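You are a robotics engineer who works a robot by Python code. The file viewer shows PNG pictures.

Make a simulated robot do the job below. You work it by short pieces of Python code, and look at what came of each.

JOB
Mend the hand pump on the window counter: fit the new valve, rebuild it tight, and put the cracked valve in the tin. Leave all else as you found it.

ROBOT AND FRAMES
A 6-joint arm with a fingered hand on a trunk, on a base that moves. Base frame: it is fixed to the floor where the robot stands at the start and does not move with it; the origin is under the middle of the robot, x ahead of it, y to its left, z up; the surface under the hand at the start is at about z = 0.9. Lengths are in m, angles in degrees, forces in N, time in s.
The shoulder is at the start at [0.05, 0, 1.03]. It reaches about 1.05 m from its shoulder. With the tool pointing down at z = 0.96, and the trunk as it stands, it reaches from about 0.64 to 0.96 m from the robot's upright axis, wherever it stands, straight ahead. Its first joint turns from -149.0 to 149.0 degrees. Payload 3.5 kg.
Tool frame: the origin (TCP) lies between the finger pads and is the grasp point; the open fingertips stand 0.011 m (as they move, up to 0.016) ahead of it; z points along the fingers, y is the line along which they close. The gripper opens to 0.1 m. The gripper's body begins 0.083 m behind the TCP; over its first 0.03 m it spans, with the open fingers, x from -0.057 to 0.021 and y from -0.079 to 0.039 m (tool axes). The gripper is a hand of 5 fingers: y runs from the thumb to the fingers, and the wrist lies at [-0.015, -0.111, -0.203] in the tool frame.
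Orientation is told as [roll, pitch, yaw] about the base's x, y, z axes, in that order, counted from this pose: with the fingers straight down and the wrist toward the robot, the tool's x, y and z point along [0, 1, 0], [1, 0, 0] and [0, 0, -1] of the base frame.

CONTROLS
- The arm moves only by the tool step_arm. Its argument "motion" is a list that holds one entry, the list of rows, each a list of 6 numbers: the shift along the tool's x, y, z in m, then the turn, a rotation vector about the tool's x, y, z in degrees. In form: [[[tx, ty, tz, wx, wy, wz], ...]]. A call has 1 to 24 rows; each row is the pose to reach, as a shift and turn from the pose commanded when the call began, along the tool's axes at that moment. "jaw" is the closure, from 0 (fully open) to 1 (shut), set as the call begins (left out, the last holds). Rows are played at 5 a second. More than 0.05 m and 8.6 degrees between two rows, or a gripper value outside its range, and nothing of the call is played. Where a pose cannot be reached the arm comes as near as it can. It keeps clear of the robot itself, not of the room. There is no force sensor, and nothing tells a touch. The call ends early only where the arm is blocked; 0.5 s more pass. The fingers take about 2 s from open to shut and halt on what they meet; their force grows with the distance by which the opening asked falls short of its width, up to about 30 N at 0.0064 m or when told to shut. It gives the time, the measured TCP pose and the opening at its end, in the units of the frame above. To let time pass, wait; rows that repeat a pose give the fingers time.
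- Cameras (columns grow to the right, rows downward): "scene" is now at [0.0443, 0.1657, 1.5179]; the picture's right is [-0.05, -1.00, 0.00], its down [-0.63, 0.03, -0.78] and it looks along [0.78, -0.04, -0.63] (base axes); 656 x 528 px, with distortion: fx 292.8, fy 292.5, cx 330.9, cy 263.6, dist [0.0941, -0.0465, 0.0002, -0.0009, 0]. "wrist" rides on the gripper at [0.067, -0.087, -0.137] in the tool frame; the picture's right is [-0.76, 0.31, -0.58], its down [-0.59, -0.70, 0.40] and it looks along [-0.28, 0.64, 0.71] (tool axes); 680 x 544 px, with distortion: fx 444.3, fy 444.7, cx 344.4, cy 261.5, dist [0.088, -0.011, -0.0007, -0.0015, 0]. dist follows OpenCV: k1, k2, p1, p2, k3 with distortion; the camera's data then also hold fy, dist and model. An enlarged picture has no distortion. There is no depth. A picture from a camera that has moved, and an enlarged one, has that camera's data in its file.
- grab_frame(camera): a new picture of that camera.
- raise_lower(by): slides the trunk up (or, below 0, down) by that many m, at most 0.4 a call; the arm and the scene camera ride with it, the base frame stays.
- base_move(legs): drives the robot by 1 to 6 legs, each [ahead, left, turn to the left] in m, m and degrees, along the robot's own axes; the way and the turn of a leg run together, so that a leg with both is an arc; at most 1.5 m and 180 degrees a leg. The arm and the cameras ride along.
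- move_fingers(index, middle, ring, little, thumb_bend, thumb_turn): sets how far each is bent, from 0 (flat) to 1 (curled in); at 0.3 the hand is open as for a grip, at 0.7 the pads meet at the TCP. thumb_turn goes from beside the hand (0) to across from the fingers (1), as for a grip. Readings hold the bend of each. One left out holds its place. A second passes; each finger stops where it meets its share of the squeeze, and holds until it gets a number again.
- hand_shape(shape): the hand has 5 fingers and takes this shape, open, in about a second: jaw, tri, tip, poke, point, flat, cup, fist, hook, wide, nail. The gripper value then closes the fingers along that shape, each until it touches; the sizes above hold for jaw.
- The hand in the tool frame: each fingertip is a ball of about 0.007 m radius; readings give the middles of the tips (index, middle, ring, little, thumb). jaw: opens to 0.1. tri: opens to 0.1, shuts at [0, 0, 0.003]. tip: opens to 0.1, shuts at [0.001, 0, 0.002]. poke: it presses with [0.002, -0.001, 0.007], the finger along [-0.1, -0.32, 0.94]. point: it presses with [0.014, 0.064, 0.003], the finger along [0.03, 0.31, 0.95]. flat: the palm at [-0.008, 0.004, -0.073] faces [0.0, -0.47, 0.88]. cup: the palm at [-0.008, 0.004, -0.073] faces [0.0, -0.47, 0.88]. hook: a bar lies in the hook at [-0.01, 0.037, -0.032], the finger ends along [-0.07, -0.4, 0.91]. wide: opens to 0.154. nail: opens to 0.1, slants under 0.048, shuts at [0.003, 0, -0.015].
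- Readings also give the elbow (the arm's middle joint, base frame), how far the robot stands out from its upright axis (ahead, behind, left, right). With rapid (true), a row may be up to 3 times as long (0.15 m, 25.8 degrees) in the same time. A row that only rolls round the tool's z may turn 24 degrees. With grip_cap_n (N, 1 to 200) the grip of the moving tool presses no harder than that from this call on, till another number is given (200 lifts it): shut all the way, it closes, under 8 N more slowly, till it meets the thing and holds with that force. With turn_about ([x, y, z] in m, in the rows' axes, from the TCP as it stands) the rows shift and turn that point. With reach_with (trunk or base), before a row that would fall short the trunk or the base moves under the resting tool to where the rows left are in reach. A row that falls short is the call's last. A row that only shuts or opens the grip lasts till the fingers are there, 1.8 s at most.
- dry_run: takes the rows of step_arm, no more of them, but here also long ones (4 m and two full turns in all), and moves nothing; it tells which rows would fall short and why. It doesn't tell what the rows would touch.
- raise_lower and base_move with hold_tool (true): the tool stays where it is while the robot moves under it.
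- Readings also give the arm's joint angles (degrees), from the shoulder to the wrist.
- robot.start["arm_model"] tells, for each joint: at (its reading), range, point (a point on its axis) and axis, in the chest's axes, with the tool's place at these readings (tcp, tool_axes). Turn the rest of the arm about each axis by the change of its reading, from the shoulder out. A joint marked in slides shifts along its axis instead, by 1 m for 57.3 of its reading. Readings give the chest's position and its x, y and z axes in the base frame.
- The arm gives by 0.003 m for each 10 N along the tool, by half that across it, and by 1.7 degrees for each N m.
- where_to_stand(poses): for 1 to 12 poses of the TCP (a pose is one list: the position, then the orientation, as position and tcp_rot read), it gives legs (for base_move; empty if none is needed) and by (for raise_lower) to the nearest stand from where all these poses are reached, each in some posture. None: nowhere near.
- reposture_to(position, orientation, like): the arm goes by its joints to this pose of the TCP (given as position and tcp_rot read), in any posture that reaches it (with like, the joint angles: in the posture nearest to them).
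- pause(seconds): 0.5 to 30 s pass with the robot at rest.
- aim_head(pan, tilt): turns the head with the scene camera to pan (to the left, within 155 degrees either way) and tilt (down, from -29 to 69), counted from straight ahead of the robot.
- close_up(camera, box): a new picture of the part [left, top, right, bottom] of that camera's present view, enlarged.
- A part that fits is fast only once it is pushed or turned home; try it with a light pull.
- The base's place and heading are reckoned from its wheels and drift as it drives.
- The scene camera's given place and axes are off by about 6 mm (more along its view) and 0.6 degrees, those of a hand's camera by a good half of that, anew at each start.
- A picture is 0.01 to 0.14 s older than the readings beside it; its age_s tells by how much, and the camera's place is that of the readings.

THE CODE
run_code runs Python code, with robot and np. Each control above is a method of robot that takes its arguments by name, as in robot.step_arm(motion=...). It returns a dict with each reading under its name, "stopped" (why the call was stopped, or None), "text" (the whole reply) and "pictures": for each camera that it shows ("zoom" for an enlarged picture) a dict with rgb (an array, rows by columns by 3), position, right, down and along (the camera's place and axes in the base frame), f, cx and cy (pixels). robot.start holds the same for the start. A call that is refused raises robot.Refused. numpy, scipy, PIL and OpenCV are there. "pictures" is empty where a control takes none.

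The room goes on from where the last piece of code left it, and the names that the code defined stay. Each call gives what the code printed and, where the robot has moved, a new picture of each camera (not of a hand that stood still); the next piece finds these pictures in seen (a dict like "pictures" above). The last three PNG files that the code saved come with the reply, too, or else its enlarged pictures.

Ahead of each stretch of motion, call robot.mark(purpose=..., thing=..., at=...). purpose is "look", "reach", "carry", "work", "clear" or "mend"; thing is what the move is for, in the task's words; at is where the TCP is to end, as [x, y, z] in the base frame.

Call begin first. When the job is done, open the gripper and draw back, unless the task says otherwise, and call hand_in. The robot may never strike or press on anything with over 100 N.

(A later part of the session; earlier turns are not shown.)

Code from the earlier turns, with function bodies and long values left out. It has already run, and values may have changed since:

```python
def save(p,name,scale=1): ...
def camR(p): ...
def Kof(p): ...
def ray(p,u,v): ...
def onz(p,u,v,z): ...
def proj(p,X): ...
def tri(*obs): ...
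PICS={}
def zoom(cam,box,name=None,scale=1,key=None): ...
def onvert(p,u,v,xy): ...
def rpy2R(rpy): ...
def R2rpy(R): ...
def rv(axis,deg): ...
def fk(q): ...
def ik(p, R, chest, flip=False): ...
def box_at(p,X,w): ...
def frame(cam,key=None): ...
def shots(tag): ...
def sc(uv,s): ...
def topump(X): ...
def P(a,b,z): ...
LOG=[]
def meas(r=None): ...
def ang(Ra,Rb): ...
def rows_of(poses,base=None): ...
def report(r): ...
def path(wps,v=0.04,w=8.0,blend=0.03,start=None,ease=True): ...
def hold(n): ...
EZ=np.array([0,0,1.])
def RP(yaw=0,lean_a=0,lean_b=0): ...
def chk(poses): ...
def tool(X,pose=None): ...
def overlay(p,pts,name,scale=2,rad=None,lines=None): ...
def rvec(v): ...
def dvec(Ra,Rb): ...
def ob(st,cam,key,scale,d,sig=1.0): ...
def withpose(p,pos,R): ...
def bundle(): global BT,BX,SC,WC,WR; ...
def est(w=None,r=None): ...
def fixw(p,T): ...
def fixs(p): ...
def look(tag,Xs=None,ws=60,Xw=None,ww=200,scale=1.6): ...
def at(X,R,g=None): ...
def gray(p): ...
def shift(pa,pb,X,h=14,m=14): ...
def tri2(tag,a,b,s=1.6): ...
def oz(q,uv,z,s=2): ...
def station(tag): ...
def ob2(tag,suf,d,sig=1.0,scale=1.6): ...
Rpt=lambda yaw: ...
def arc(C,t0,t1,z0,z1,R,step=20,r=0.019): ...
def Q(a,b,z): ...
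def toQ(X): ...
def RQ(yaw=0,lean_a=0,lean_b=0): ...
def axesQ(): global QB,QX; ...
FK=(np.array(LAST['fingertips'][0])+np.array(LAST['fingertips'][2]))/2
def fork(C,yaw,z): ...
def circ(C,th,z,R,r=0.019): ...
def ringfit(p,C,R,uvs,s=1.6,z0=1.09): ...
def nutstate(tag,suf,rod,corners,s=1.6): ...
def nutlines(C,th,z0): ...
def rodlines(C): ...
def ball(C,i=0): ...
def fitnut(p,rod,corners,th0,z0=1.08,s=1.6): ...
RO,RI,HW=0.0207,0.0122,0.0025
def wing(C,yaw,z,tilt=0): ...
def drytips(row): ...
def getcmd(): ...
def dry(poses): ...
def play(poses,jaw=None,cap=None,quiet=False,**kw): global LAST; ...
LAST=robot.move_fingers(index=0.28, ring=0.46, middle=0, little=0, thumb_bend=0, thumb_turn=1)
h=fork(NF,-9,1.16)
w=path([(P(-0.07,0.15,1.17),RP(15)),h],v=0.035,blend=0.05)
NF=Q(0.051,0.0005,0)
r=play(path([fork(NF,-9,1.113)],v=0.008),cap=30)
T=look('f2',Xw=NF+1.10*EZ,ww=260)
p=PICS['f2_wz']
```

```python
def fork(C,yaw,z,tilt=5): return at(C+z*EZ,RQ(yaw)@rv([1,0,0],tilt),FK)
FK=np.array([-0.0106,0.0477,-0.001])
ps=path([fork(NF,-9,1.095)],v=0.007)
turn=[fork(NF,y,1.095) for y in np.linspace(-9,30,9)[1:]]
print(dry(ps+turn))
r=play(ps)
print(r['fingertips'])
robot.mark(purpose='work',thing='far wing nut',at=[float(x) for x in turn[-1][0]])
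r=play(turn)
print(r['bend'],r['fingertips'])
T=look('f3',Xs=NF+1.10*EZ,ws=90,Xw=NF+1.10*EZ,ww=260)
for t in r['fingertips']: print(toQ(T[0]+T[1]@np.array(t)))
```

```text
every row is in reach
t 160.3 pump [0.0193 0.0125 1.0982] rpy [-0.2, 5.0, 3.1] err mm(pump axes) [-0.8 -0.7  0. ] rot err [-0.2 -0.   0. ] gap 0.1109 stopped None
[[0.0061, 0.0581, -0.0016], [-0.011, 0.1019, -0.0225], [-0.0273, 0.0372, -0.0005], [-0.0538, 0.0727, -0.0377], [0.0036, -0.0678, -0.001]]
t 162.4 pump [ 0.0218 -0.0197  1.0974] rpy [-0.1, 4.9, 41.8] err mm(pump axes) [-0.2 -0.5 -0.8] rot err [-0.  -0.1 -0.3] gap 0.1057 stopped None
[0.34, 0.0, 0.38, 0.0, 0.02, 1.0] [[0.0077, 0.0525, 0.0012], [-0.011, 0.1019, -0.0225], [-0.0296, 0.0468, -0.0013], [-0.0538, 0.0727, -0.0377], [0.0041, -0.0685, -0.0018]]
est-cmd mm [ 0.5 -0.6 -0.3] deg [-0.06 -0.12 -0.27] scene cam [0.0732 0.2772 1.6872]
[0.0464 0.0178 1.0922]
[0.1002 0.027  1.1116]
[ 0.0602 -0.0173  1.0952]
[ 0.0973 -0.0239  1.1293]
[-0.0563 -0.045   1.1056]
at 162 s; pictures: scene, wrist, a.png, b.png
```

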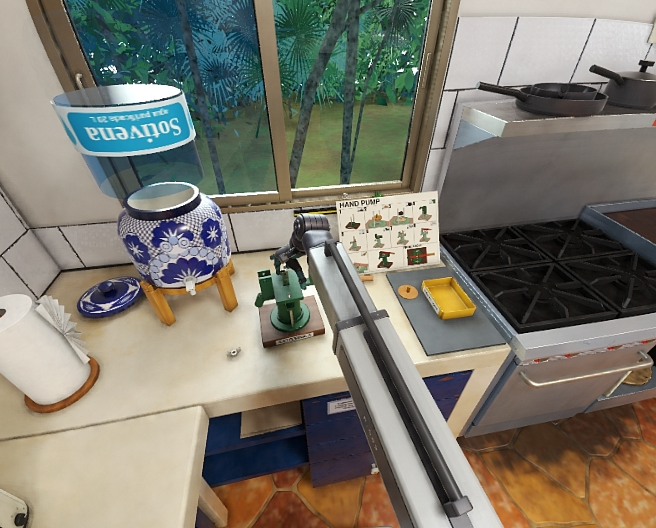

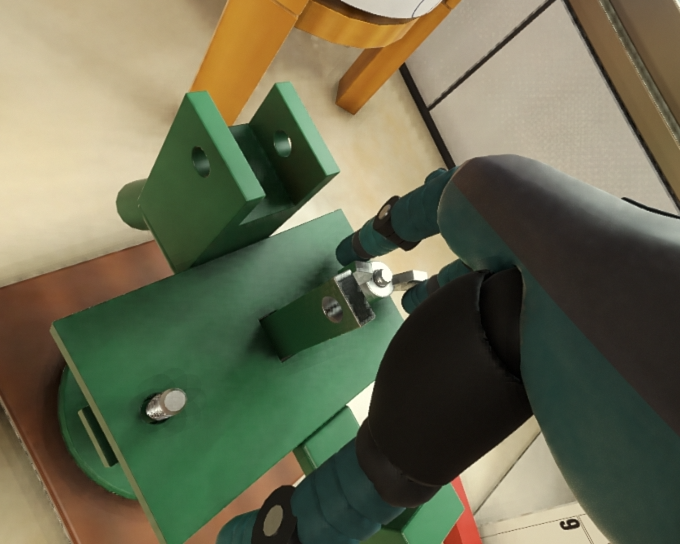

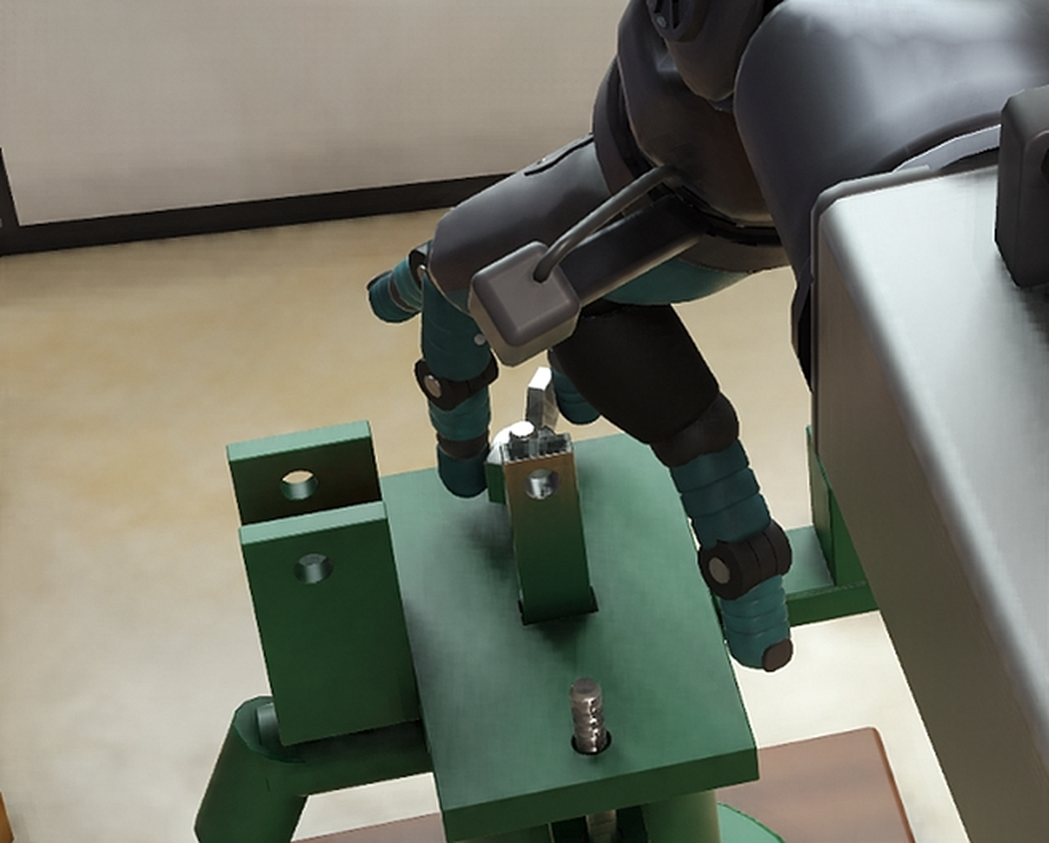

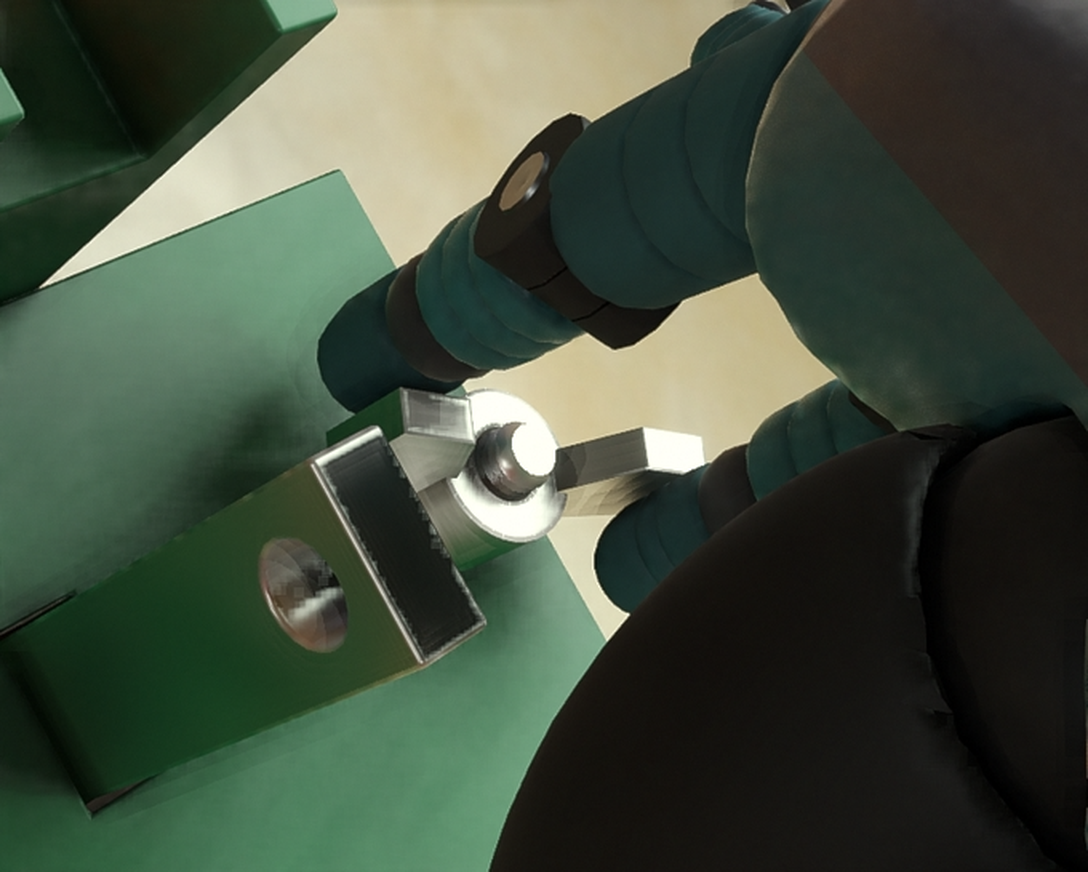

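```python
p=PICS['f3_wz']
print(toQ(onz(p,*sc((533,450),1.6),1.0965)))
A=[toQ(onz(p,*sc(uv,1.6),1.1012)) for uv in [(400,390),(403,431),(701,435),(703,470)]]
d=(A[0]+A[1]-A[2]-A[3])/2;print(A,np.degrees(np.arctan2(d[1],d[0])))
print('cap corner',toQ(onz(p,*sc((341,170),1.6),1.078)))
p=PICS['f3_sz']
for uv in [(441,812),(754,746)]: print(toQ(onz(p,*sc(uv,1.6),1.078)))
print('rodN',toQ(onz(p,*sc((586,687),1.6),1.0965)))
for yaw in [50,60,70,75,80,90]:
    Rn=RQ(yaw)@rv([1,0,0],18)
    print(yaw,dry([circ(NF,th,1.095,Rn,0.0165) for th in (0,90,180,270)]))
    for th in (0,90,180,270):
        pp=circ(NF,th,1.095,Rn,0.0165)
        print('   ',th,[toQ(tool(t,pp)).round(3) for t in LOG[59][2]['fingertips'][1:]])
```

```text
[0.0516 0.     1.0965]
[array([0.0347, 0.0123, 1.1012]), array([0.0324, 0.0085, 1.1012]), array([ 0.0714, -0.008 ,  1.1012]), array([ 0.0688, -0.0114,  1.1012])] 151.18454529569487
cap corner [0.0642 0.0404 1.078 ]
[-0.0679  0.0405  1.078 ]
[-0.0663 -0.0388  1.078 ]
rodN [-0.053   0.0002  1.0965]
50 every row is in reach
    0 [array([ 0.044, -0.064,  1.161]), array([ 0.054, -0.074,  1.167]), array([ 0.065, -0.078,  1.17 ]), array([ 0.049, -0.016,  1.124])]
    90 [array([ 0.027, -0.048,  1.161]), array([ 0.038, -0.057,  1.167]), array([ 0.049, -0.061,  1.17 ]), array([0.033, 0.001, 1.124])]
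    180 [array([ 0.011, -0.064,  1.161]), array([ 0.021, -0.074,  1.167]), array([ 0.032, -0.078,  1.17 ]), array([ 0.016, -0.016,  1.124])]
    270 [array([ 0.027, -0.081,  1.161]), array([ 0.038, -0.09 ,  1.167]), array([ 0.049, -0.094,  1.17 ]), array([ 0.033, -0.032,  1.124])]
60 every row is in reach
    0 [array([ 0.055, -0.067,  1.161]), array([ 0.067, -0.075,  1.167]), array([ 0.079, -0.077,  1.17 ]), array([ 0.053, -0.019,  1.124])]
    90 [array([ 0.039, -0.051,  1.161]), array([ 0.051, -0.059,  1.167]), array([ 0.062, -0.06 ,  1.17 ]), array([ 0.036, -0.002,  1.124])]
    180 [array([ 0.022, -0.067,  1.161]), array([ 0.034, -0.075,  1.167]), array([ 0.046, -0.077,  1.17 ]), array([ 0.02 , -0.019,  1.124])]
    270 [array([ 0.039, -0.084,  1.161]), array([ 0.051, -0.092,  1.167]), array([ 0.062, -0.093,  1.17 ]), array([ 0.036, -0.035,  1.124])]
70 would fall short: row 1, 2, 3, 4 (row 1: the arm would meet the robot's body; short by 0.01 m and 6.0 degrees; no clear posture reaches the last pose from here; it does with the base 0.141 m ahead and -0.141 to the left; it does with the tool turned by [9.0, -11.0, 3.0] degrees about the base axes; with reach_with the robot looks for a place from which the rows are in reach)
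    0 [array([ 0.067, -0.069,  1.161]), array([ 0.081, -0.074,  1.167]), array([ 0.092, -0.074,  1.17 ]), array([ 0.056, -0.021,  1.124])]
    90 [array([ 0.051, -0.052,  1.161]), array([ 0.064, -0.057,  1.167]), array([ 0.075, -0.057,  1.17 ]), array([ 0.04 , -0.004,  1.124])]
    180 [array([ 0.034, -0.069,  1.161]), array([ 0.048, -0.074,  1.167]), array([ 0.059, -0.074,  1.17 ]), array([ 0.023, -0.021,  1.124])]
    270 [array([ 0.051, -0.085,  1.161]), array([ 0.064, -0.09 ,  1.167]), array([ 0.075, -0.09 ,  1.17 ]), array([ 0.04 , -0.037,  1.124])]
75 would fall short: row 1, 2, 3, 4 (row 1: the arm would meet the robot's body; short by 0.016 m and 10.0 degrees; no clear posture reaches the last pose from here; it does with the base 0.212 m ahead and -0.212 to the left; it does with the tool turned by [10.0, -11.0, 3.0] degrees about the base axes; with reach_with the robot looks for a place from which the rows are in reach)
    0 [array([ 0.073, -0.068,  1.161]), array([ 0.087, -0.072,  1.167]), array([ 0.098, -0.071,  1.17 ]), array([ 0.058, -0.022,  1.124])]
    90 [array([ 0.057, -0.052,  1.161]), array([ 0.07 , -0.056,  1.167]), array([ 0.082, -0.055,  1.17 ]), array([ 0.041, -0.005,  1.124])]
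    180 [array([ 0.04 , -0.068,  1.161]), array([ 0.054, -0.072,  1.167]), array([ 0.065, -0.071,  1.17 ]), array([ 0.025, -0.022,  1.124])]
    270 [array([ 0.057, -0.085,  1.161]), array([ 0.07 , -0.089,  1.167]), array([ 0.082, -0.088,  1.17 ]), array([ 0.041, -0.038,  1.124])]
80 would fall short: row 1, 2, 3, 4 (row 1: the arm would meet the robot's body; short by 0.022 m and 14.0 degrees; no clear posture reaches the last pose from here; it does with the base 0.212 m ahead and -0.212 to the left; it does with the tool turned by [11.0, -10.0, 3.0] degrees about the base axes; with reach_with the robot looks for a place from which the rows are in reach)
    0 [array([ 0.079, -0.067,  1.161]), array([ 0.093, -0.07 ,  1.167]), array([ 0.104, -0.068,  1.17 ]), array([ 0.06 , -0.023,  1.124])]
    90 [array([ 0.063, -0.051,  1.161]), array([ 0.077, -0.054,  1.167]), array([ 0.088, -0.052,  1.17 ]), array([ 0.043, -0.006,  1.124])]
    180 [array([ 0.046, -0.067,  1.161]), array([ 0.06 , -0.07 ,  1.167]), array([ 0.071, -0.068,  1.17 ]), array([ 0.027, -0.023,  1.124])]
    270 [array([ 0.063, -0.084,  1.161]), array([ 0.077, -0.087,  1.167]), array([ 0.088, -0.085,  1.17 ]), array([ 0.043, -0.039,  1.124])]
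90 would fall short: row 1, 2, 3, 4 (row 1: the arm would meet the robot's body; short by 0.033 m and 22.0 degrees; no clear posture reaches the last pose from here; it does with the base 0.318 m ahead and 0.318 to the left; it does with the tool turned by [3.0, -14.0, 5.0] degrees about the base axes; with reach_with the robot looks for a place from which the rows are in reach)
    0 [array([ 0.091, -0.064,  1.161]), array([ 0.105, -0.065,  1.167]), array([ 0.116, -0.061,  1.17 ]), array([ 0.064, -0.024,  1.124])]
    90 [array([ 0.074, -0.048,  1.161]), array([ 0.089, -0.048,  1.167]), array([ 0.099, -0.045,  1.17 ]), array([ 0.048, -0.007,  1.124])]
    180 [array([ 0.058, -0.064,  1.161]), array([ 0.072, -0.065,  1.167]), array([ 0.083, -0.061,  1.17 ]), array([ 0.031, -0.024,  1.124])]
    270 [array([ 0.074, -0.081,  1.161]), array([ 0.089, -0.081,  1.167]), array([ 0.099, -0.078,  1.17 ]), array([ 0.048, -0.04 ,  1.124])]
at 162 s; pictures: scene, wrist
```

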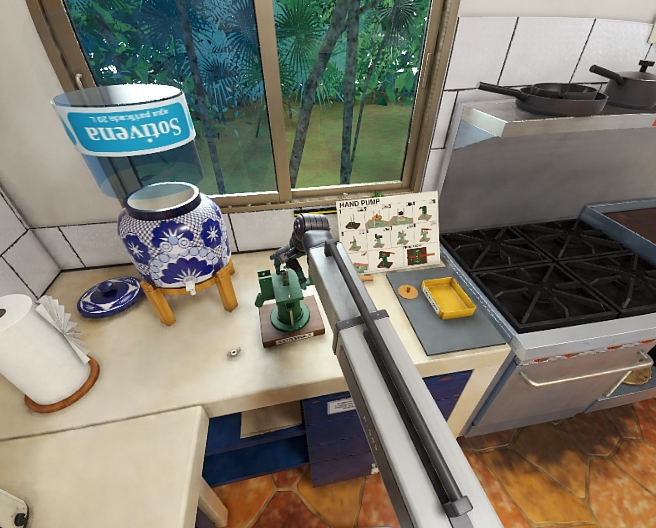

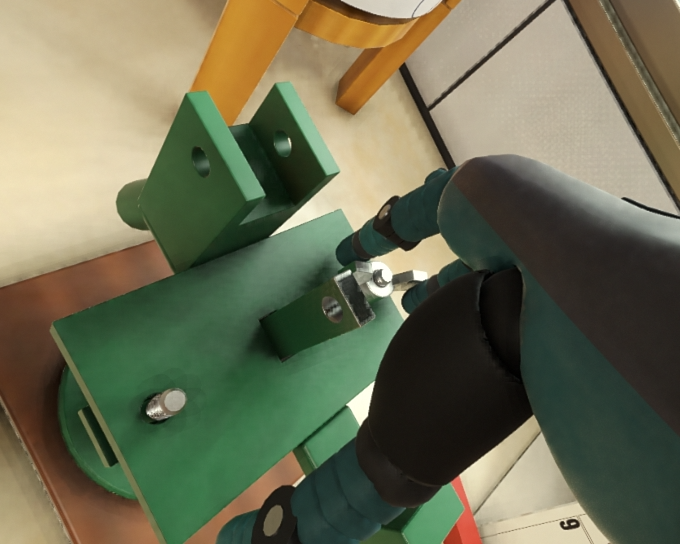

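```python
NF=Q(0.0513,0.0002,0)
RnF=RQ(61)@rv([1,0,0],18)
hov=circ(NF,92,1.152,RnF,0.0175)
robot.mark(purpose='reach',thing='far wing nut',at=[float(x) for x in circ(NF,92,1.095,RnF,0.0175)[0]])
up=fork(NF,29,1.15)
r=play(path([up,hov],v=0.025,blend=0.015))
LAST=robot.hand_shape(shape='point');print(LAST['clock'],LAST['bend'],LAST['fingertips'])
T=look('f4',Xs=NF+1.12*EZ,ws=110)
```

```text
t 164.5 pump [ 0.0549 -0.0449  1.1688] rpy [-0.3, 18.2, 73.1] err mm(pump axes) [ 1.  -0.8  0.4] rot err [-0.3 -0.2  0.1] gap 0.1132 stopped None
166.1 [0.24, 0.95, 0.96, 0.95, 0.7, 0.32] [[0.0141, 0.0663, -0.0047], [-0.0089, -0.017, -0.0373], [-0.0235, -0.021, -0.0431], [-0.036, -0.0181, -0.0459], [0.0257, 0.0372, -0.0225]]
est-cmd mm [ 1.3 -1.1  0.9] deg [-0.25 -0.16  0.03] scene cam [0.0735 0.2776 1.6872]
at 166 s; pictures: scene, wrist, a.png
```

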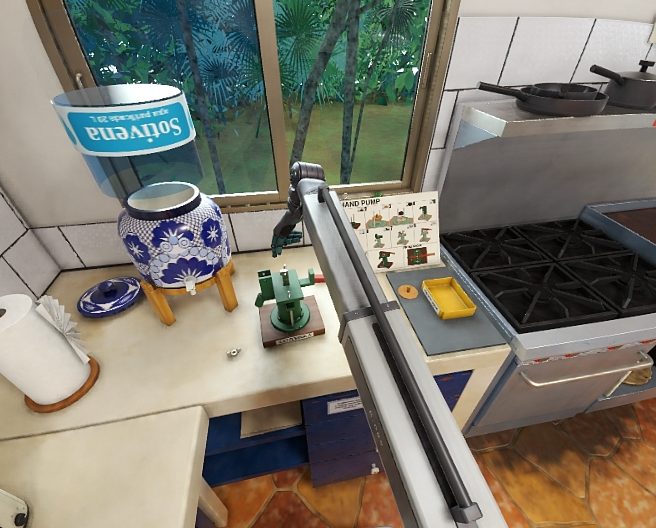

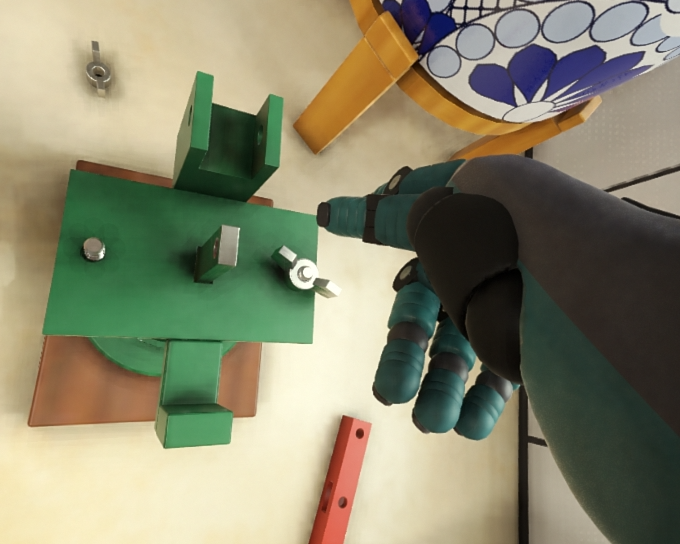

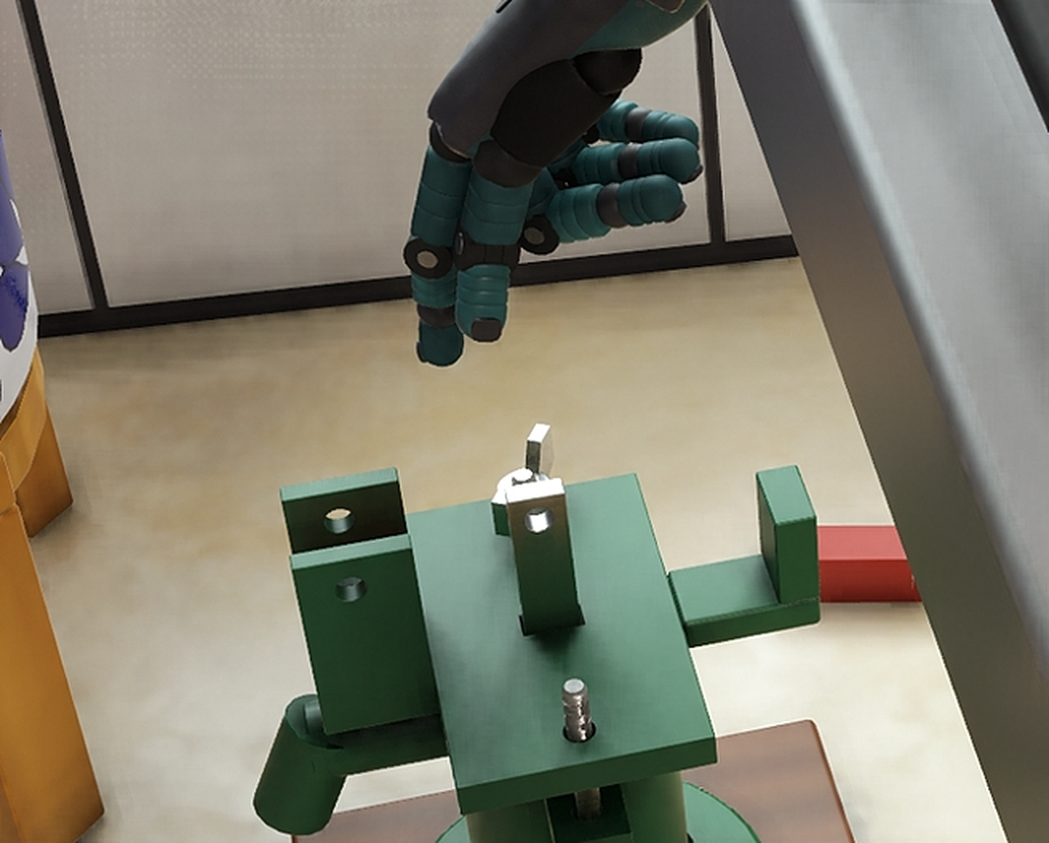

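```python
r=play(path([circ(NF,92,1.112,RnF,0.0175)],v=0.012),jaw=0.0,cap=10)
print(r['bend'],r['fingertips']);ball(NF)
T=look('f5',Xs=NF+1.12*EZ,ws=90)
```

```text
t 167.7 pump [ 0.054  -0.0444  1.1267] rpy [-0.3, 18.2, 73.0] err mm(pump axes) [ 0.2 -0.3 -1.7] rot err [-0.3 -0.2 -0. ] gap 0.0929 stopped None
[0.27, 1.0, 1.0, 1.0, 1.0, 0.87] [[0.0142, 0.0625, -0.0043], [-0.0088, -0.0188, -0.045], [-0.0227, -0.022, -0.0508], [-0.0342, -0.0199, -0.055], [0.0182, 0.0297, -0.0248]]
  tip [ 0.0142  0.0625 -0.0043] theta 91 r 0.0181 z 1.1131 err [-0.3  0.3  1.6]
est-cmd mm [ 1.  -0.8 -1.4] deg [-0.27 -0.17  0.03] scene cam [0.0735 0.2776 1.6872]
at 168 s; pictures: scene, wrist, a.png
```

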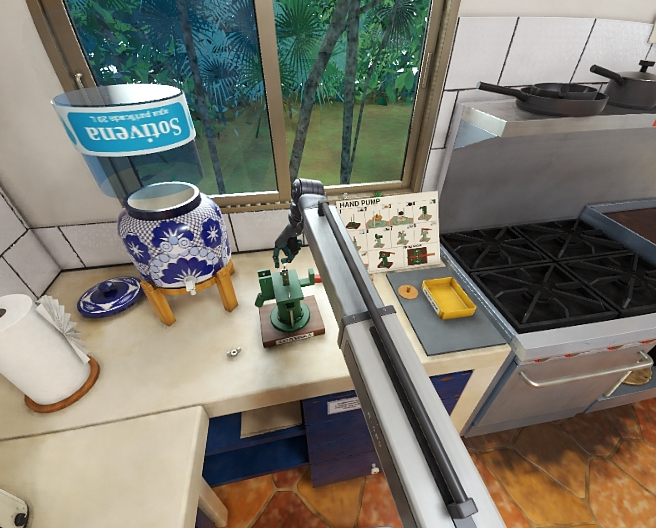

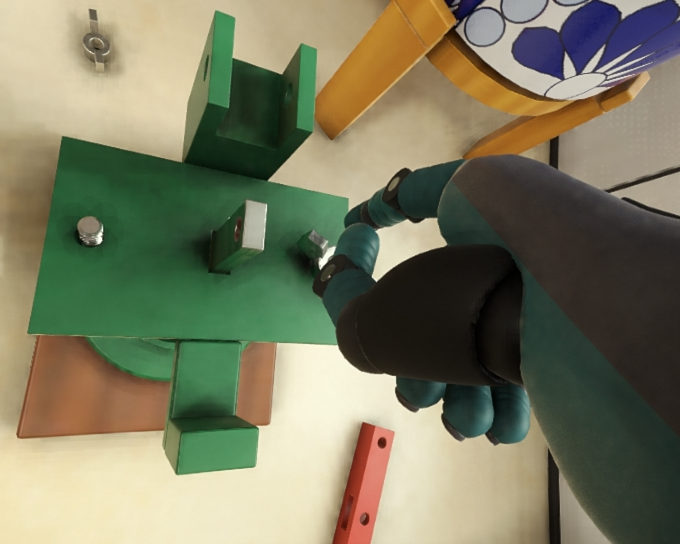

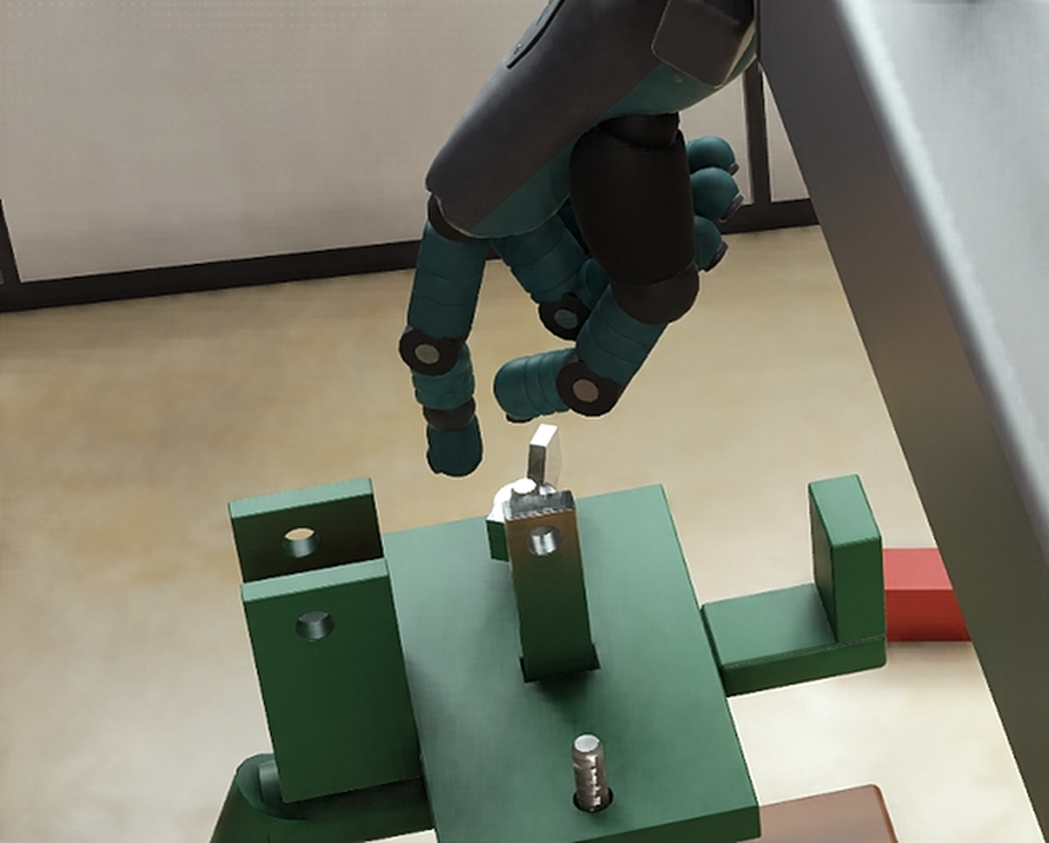

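```python
T=PICS['f5_w']['T']
TH={}
for nm,a,b in [('ip',(586,390),(331,275)),('mcp',(660,290),(365,338)),('tip',(520,388),(358,243))]:
    X,e=tri((PICS['f5_sz'],*sc(a,1.6)),(PICS['f5_w'],*b));TH[nm]=T[1].T@(X-T[0]);print(nm,toQ(X),TH[nm],e)
TIP=np.array([0.0142,0.0624,-0.0038])
def dbox(X,lo,hi): return np.linalg.norm(np.maximum(0,np.maximum(lo-X,X-hi)))
for th in range(90,271,30):
    pp=circ(NF,th,1.095,RnF,0.0165)
    print(th,[round(dbox(toQ(tool(TH[k],pp)),np.array([-.006,-.008,1.0]),np.array([.003,.011,1.134])),4) for k in TH])
```

```text
ip [ 0.0224 -0.0169  1.1487] [ 0.0233  0.0088 -0.0258] [0.0001, 0.0001]
mcp [ 0.0199 -0.0385  1.1783] [ 0.0149 -0.0195 -0.0477] [0.0004, 0.0004]
tip [ 0.0367 -0.0015  1.1415] [ 0.0183  0.0304 -0.0254] [0.0005, 0.0005]
90 [np.float64(0.0212), np.float64(0.0451), np.float64(0.0332)]
120 [np.float64(0.0159), np.float64(0.0444), np.float64(0.0249)]
150 [np.float64(0.0184), np.float64(0.0485), np.float64(0.019)]
180 [np.float64(0.0261), np.float64(0.0553), np.float64(0.0198)]
210 [np.float64(0.0346), np.float64(0.0626), np.float64(0.0267)]
240 [np.float64(0.0417), np.float64(0.0685), np.float64(0.0352)]
270 [np.float64(0.0465), np.float64(0.072), np.float64(0.0428)]
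at 168 s; pictures: none, as the robot has not moved
```

```python
robot.mark(purpose='work',thing='far wing nut',at=[float(x) for x in circ(NF,1637,1.10,RnF,0.0165)[0]])
zf=lambda th:1.0955+0.00125*min(max(th-60,0),1440)/360
ps=path([circ(NF,92,1.0955,RnF,0.0175)],v=0.008,ease=False)
ps+=arc(NF,92,152,zf(92),zf(152),RnF,step=20,r=0.0168)+arc(NF,152,692,zf(152),zf(692),RnF,step=30,r=0.0165)
print(len(ps))
r=play(ps);ball(NF)
T=look('f6',Xs=NF+1.11*EZ,ws=80,Xw=NF+1.1*EZ,ww=220)
```

```text
24
t 173.0 pump [ 0.0659 -0.0676  1.1151] rpy [1.1, 18.0, 76.0] err mm(pump axes) [-5.1  0.7  1.7] rot err [0.3 1.  2.6] gap 0.0 stopped None
  tip [ 0.0229  0.0594 -0.0038] theta -47 r 0.0082 z 1.0986 err [ 5.  -1.9 -1.2]
est-cmd mm [-4.2  0.2  1.5] deg [0.45 1.02 2.56] scene cam [0.0698 0.2767 1.6874]
at 173 s; pictures: scene, wrist, a.png, b.png
```

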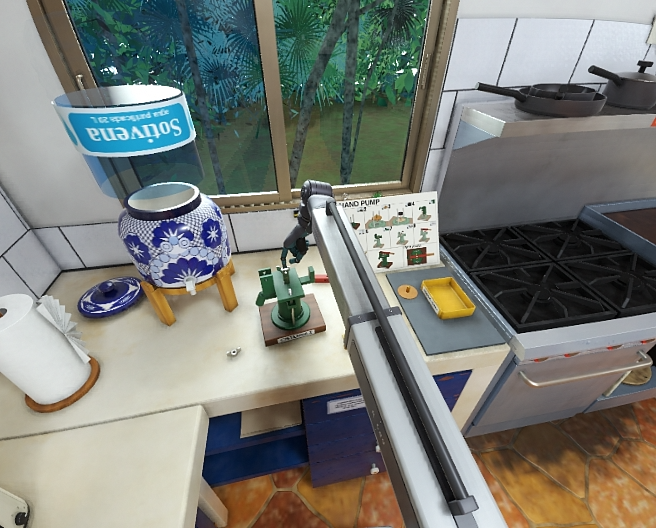

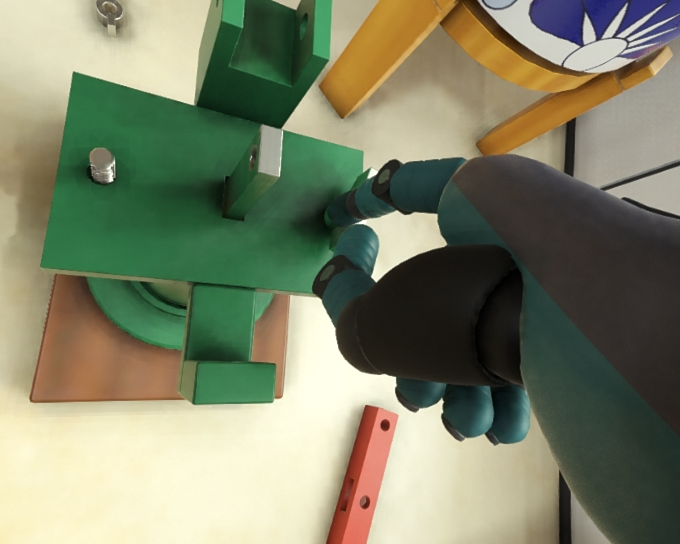

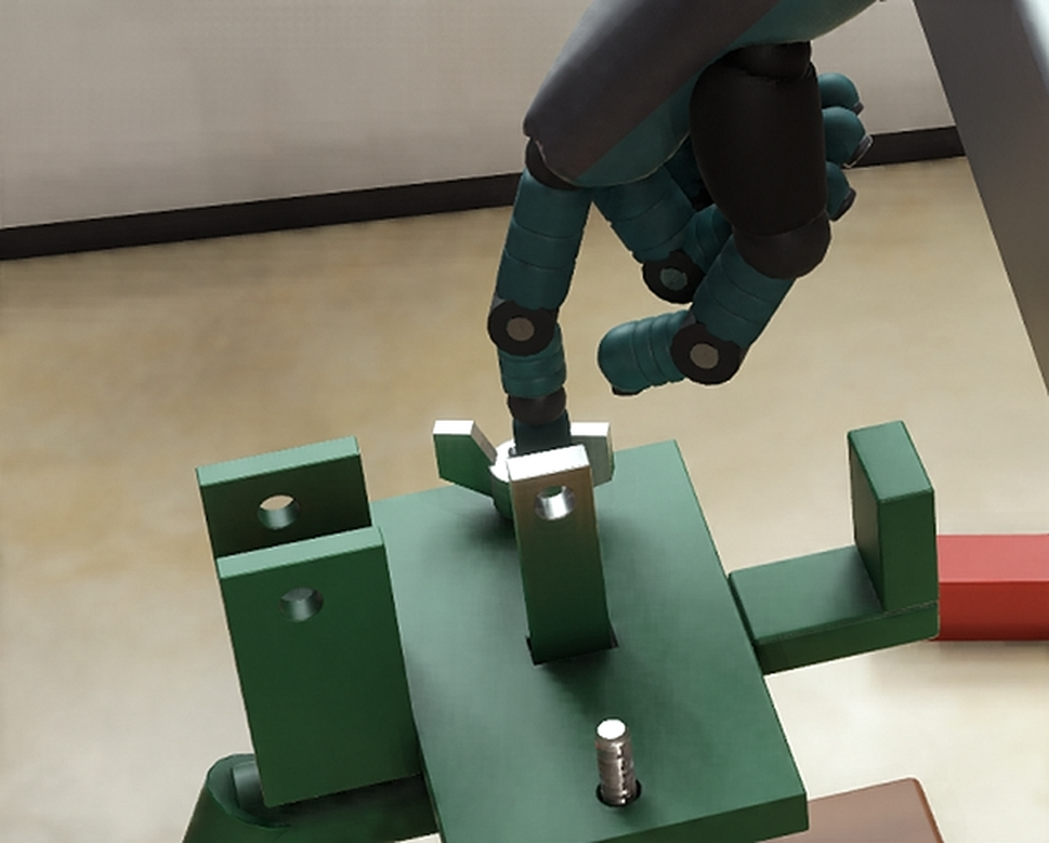

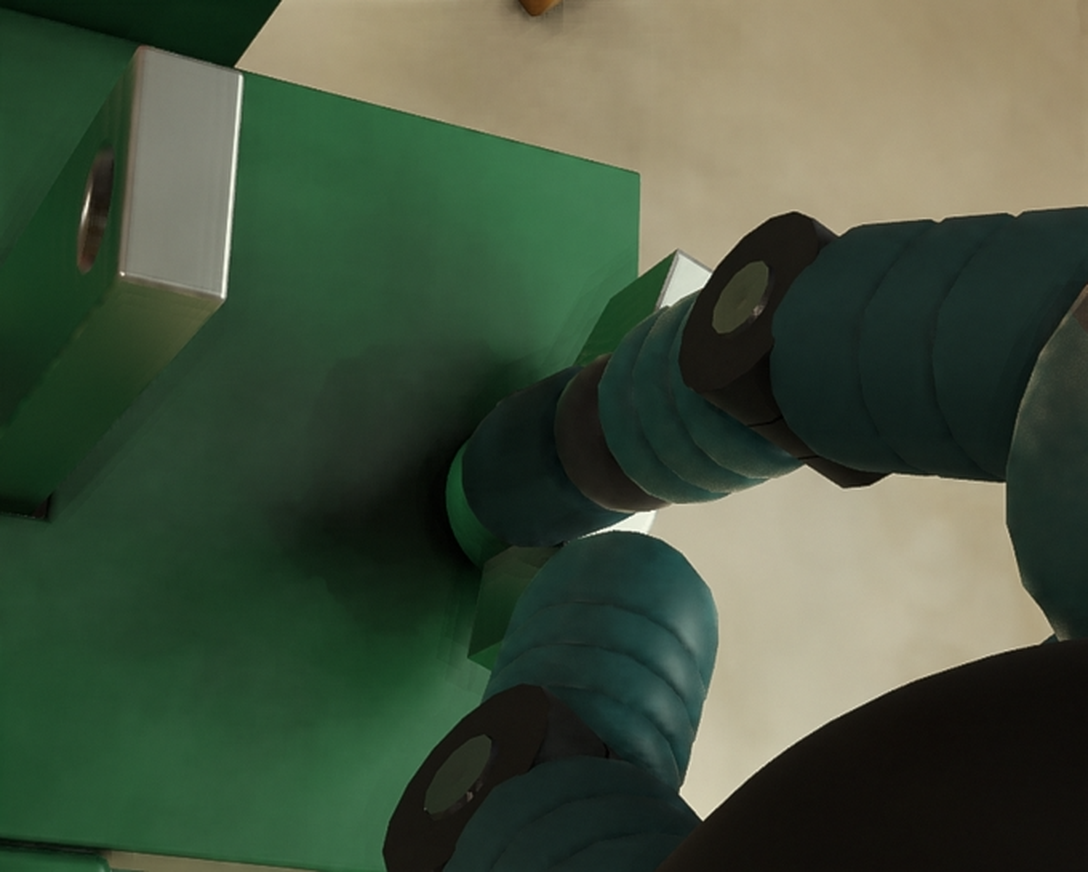

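```python
T=PICS['f6_w']['T']
print('ball',toQ(T[0]+T[1]@np.array(LAST['fingertips'][0])), LAST['robot x, y, heading'],LAST['chest position'])
pw=PICS['f6_w'];ps_=PICS['f6_sz']
print('wrist: cap corners',[toQ(onz(pw,*uv,1.078)) for uv in [(73.5,72),(41,267.5),(363,151)]],'rodN',toQ(onz(pw,102,158,1.0965)))
pw5=PICS['f5_w']
print('before: cap corners',[toQ(onz(pw5,*uv,1.078)) for uv in [(62.5,137),(27,334.5),(348,198)]],'rodN',toQ(onz(pw5,90,226,1.0965)))
print('scene',[toQ(onz(ps_,*sc(uv,1.6),1.078)) for uv in [(806,793),(677,440)]],toQ(onz(ps_,*sc((611,729),1.6),1.0965)))
for z in (1.101,1.1015,1.102,1.103):
    print(z,[toQ(onz(ps_,*sc(uv,1.6),z)) for uv in [(434,421),(435,433),(610,423),(611,435)]], toQ(onz(PICS['f6_wz'],*sc((678,250),1.6),z)))
```

```text
ball [ 0.0497 -0.0048  1.1006] [0.0291, 0.1084, -0.2] [0.0267, 0.1112, 1.199]
wrist: cap corners [array([-0.0614,  0.0351,  1.078 ]), array([-0.0574, -0.0443,  1.078 ]), array([0.0699, 0.0418, 1.078 ])] rodN [-0.0449 -0.0045  1.0965]
before: cap corners [array([-0.0672,  0.0389,  1.078 ]), array([-0.0668, -0.0401,  1.078 ]), array([0.0634, 0.0406, 1.078 ])] rodN [-0.0525 -0.0002  1.0965]
scene [array([-0.0579, -0.045 ,  1.078 ]), array([ 0.0729, -0.039 ,  1.078 ])] [-0.0452 -0.0047  1.0965]
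1.101 [array([0.0678, 0.0194, 1.101 ]), array([0.0632, 0.0198, 1.101 ]), array([ 0.0556, -0.0214,  1.101 ]), array([ 0.051 , -0.0209,  1.101 ])] [0.0634 0.0217 1.101 ]
1.1015 [array([0.0672, 0.0194, 1.1015]), array([0.0625, 0.0198, 1.1015]), array([ 0.055 , -0.0213,  1.1015]), array([ 0.0504, -0.0208,  1.1015])] [0.0631 0.0214 1.1015]
1.102 [array([0.0665, 0.0195, 1.102 ]), array([0.0619, 0.0198, 1.102 ]), array([ 0.0543, -0.0213,  1.102 ]), array([ 0.0498, -0.0208,  1.102 ])] [0.0628 0.0211 1.102 ]
1.103 [array([0.0653, 0.0195, 1.103 ]), array([0.0607, 0.0199, 1.103 ]), array([ 0.0531, -0.0212,  1.103 ]), array([ 0.0485, -0.0207,  1.103 ])] [0.0623 0.0206 1.103 ]
at 173 s; pictures: none, as the robot has not moved
```

```python
tgt=at(Q(0.040,-0.008,1.0985),RnF,TIP)
robot.mark(purpose='mend',thing='far wing nut',at=[float(x) for x in tgt[0]])
r=play(path([tgt],v=0.008,ease=False));print(r['fingertips'][0],r['chest position'])
T=look('f7',Xs=NF+1.11*EZ,ws=80,Xw=NF+1.1*EZ,ww=220)
```

```text
t 174.3 pump [ 0.0431 -0.0705  1.1133] rpy [0.5, 17.9, 74.2] err mm(pump axes) [-2.2  0.6 -0.9] rot err [0.2 0.4 0.9] gap 0.0931 stopped None
[0.0014, 0.0667, -0.006] [0.0281, 0.1121, 1.1989]
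est-cmd mm [-1.3  0.4 -0.7] deg [0.23 0.42 1.01] scene cam [0.0731 0.2779 1.6871]
at 174 s; pictures: scene, wrist, a.png, b.png
```

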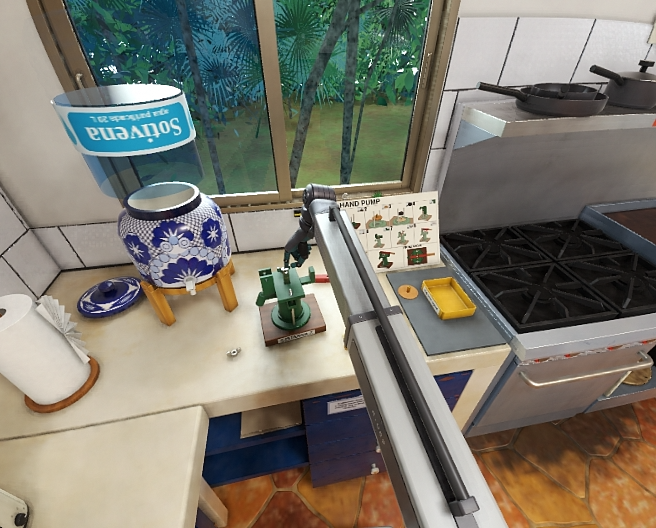

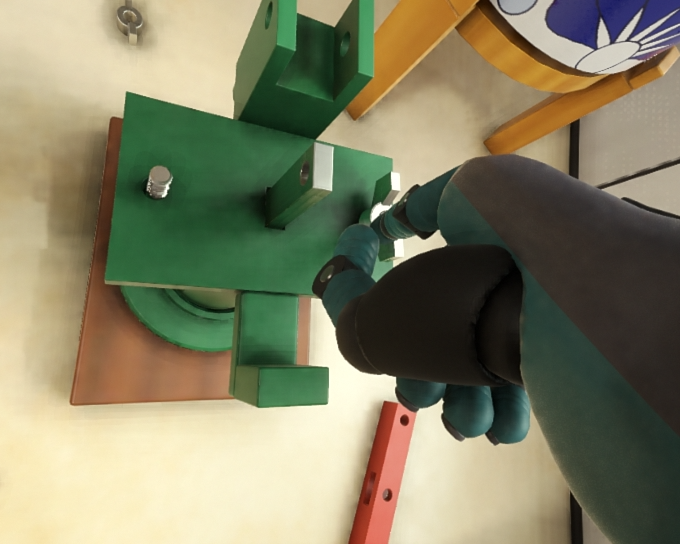

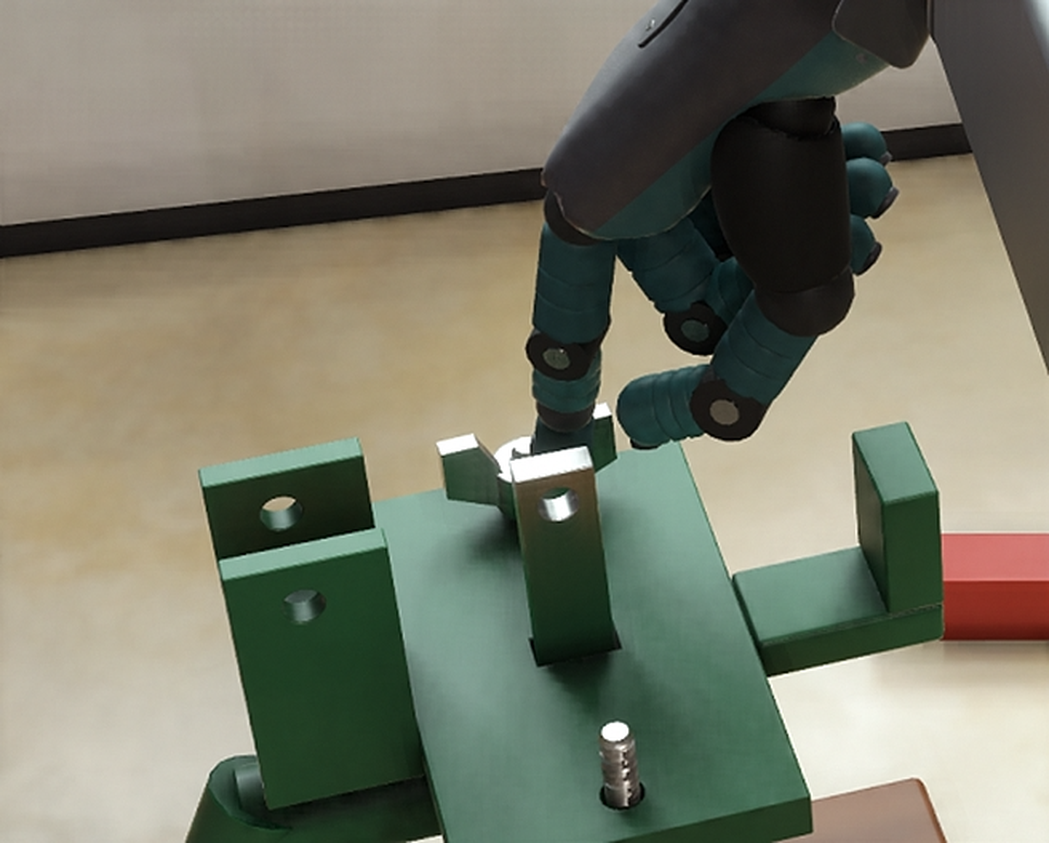

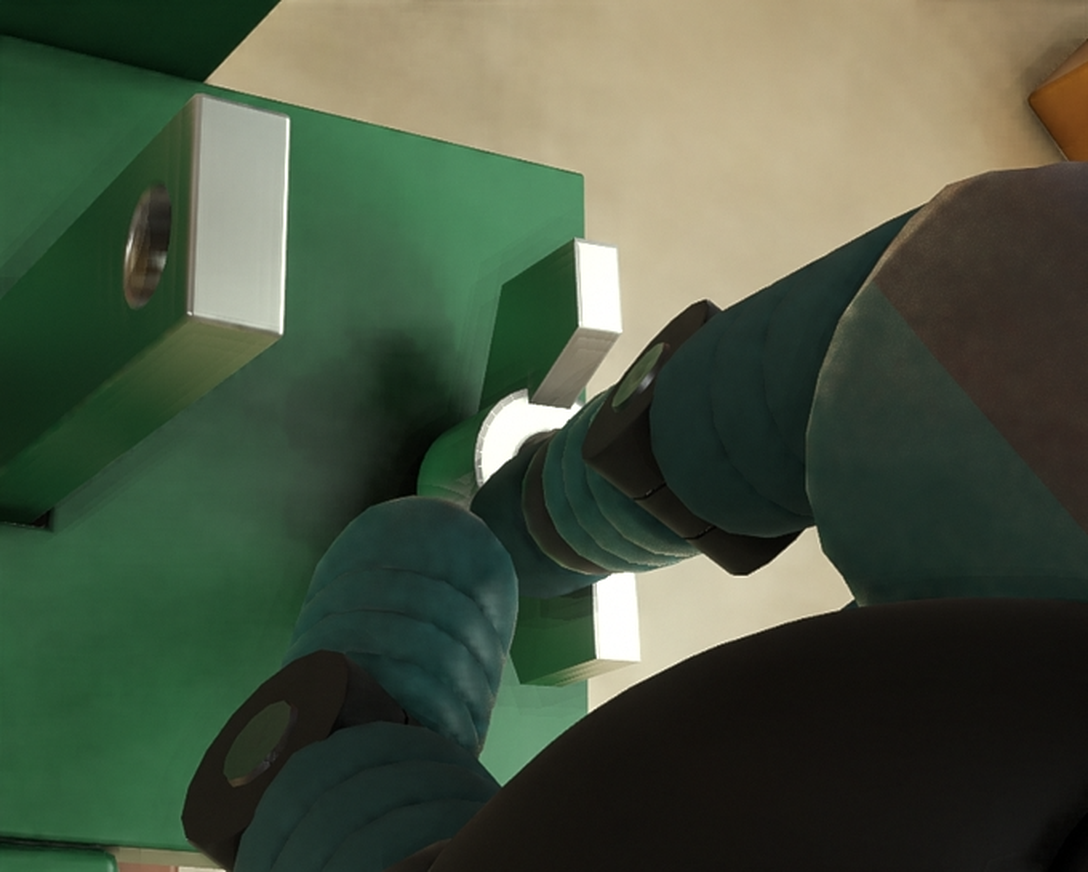

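```python
tgt=at(Q(0.042,-0.008,1.111),RnF,TIP)
r=play(path([tgt],v=0.007,ease=False));print(r['fingertips'][0],r['chest position'])
T=look('f8',Xs=NF+1.11*EZ,ws=80,Xw=NF+1.1*EZ,ww=220)
```

```text
t 175.3 pump [ 0.0485 -0.0715  1.1254] rpy [0.2, 18.0, 73.2] err mm(pump axes) [ 1.2 -0.6 -1.3] rot err [0.1 0.2 0. ] gap 0.0931 stopped None
[0.0131, 0.0623, -0.0038] [0.0284, 0.1117, 1.1989]
est-cmd mm [ 1.5 -0.7 -0.6] deg [0.05 0.14 0.09] scene cam [0.0736 0.2775 1.6872]
at 175 s; pictures: scene, wrist, a.png, b.png
```

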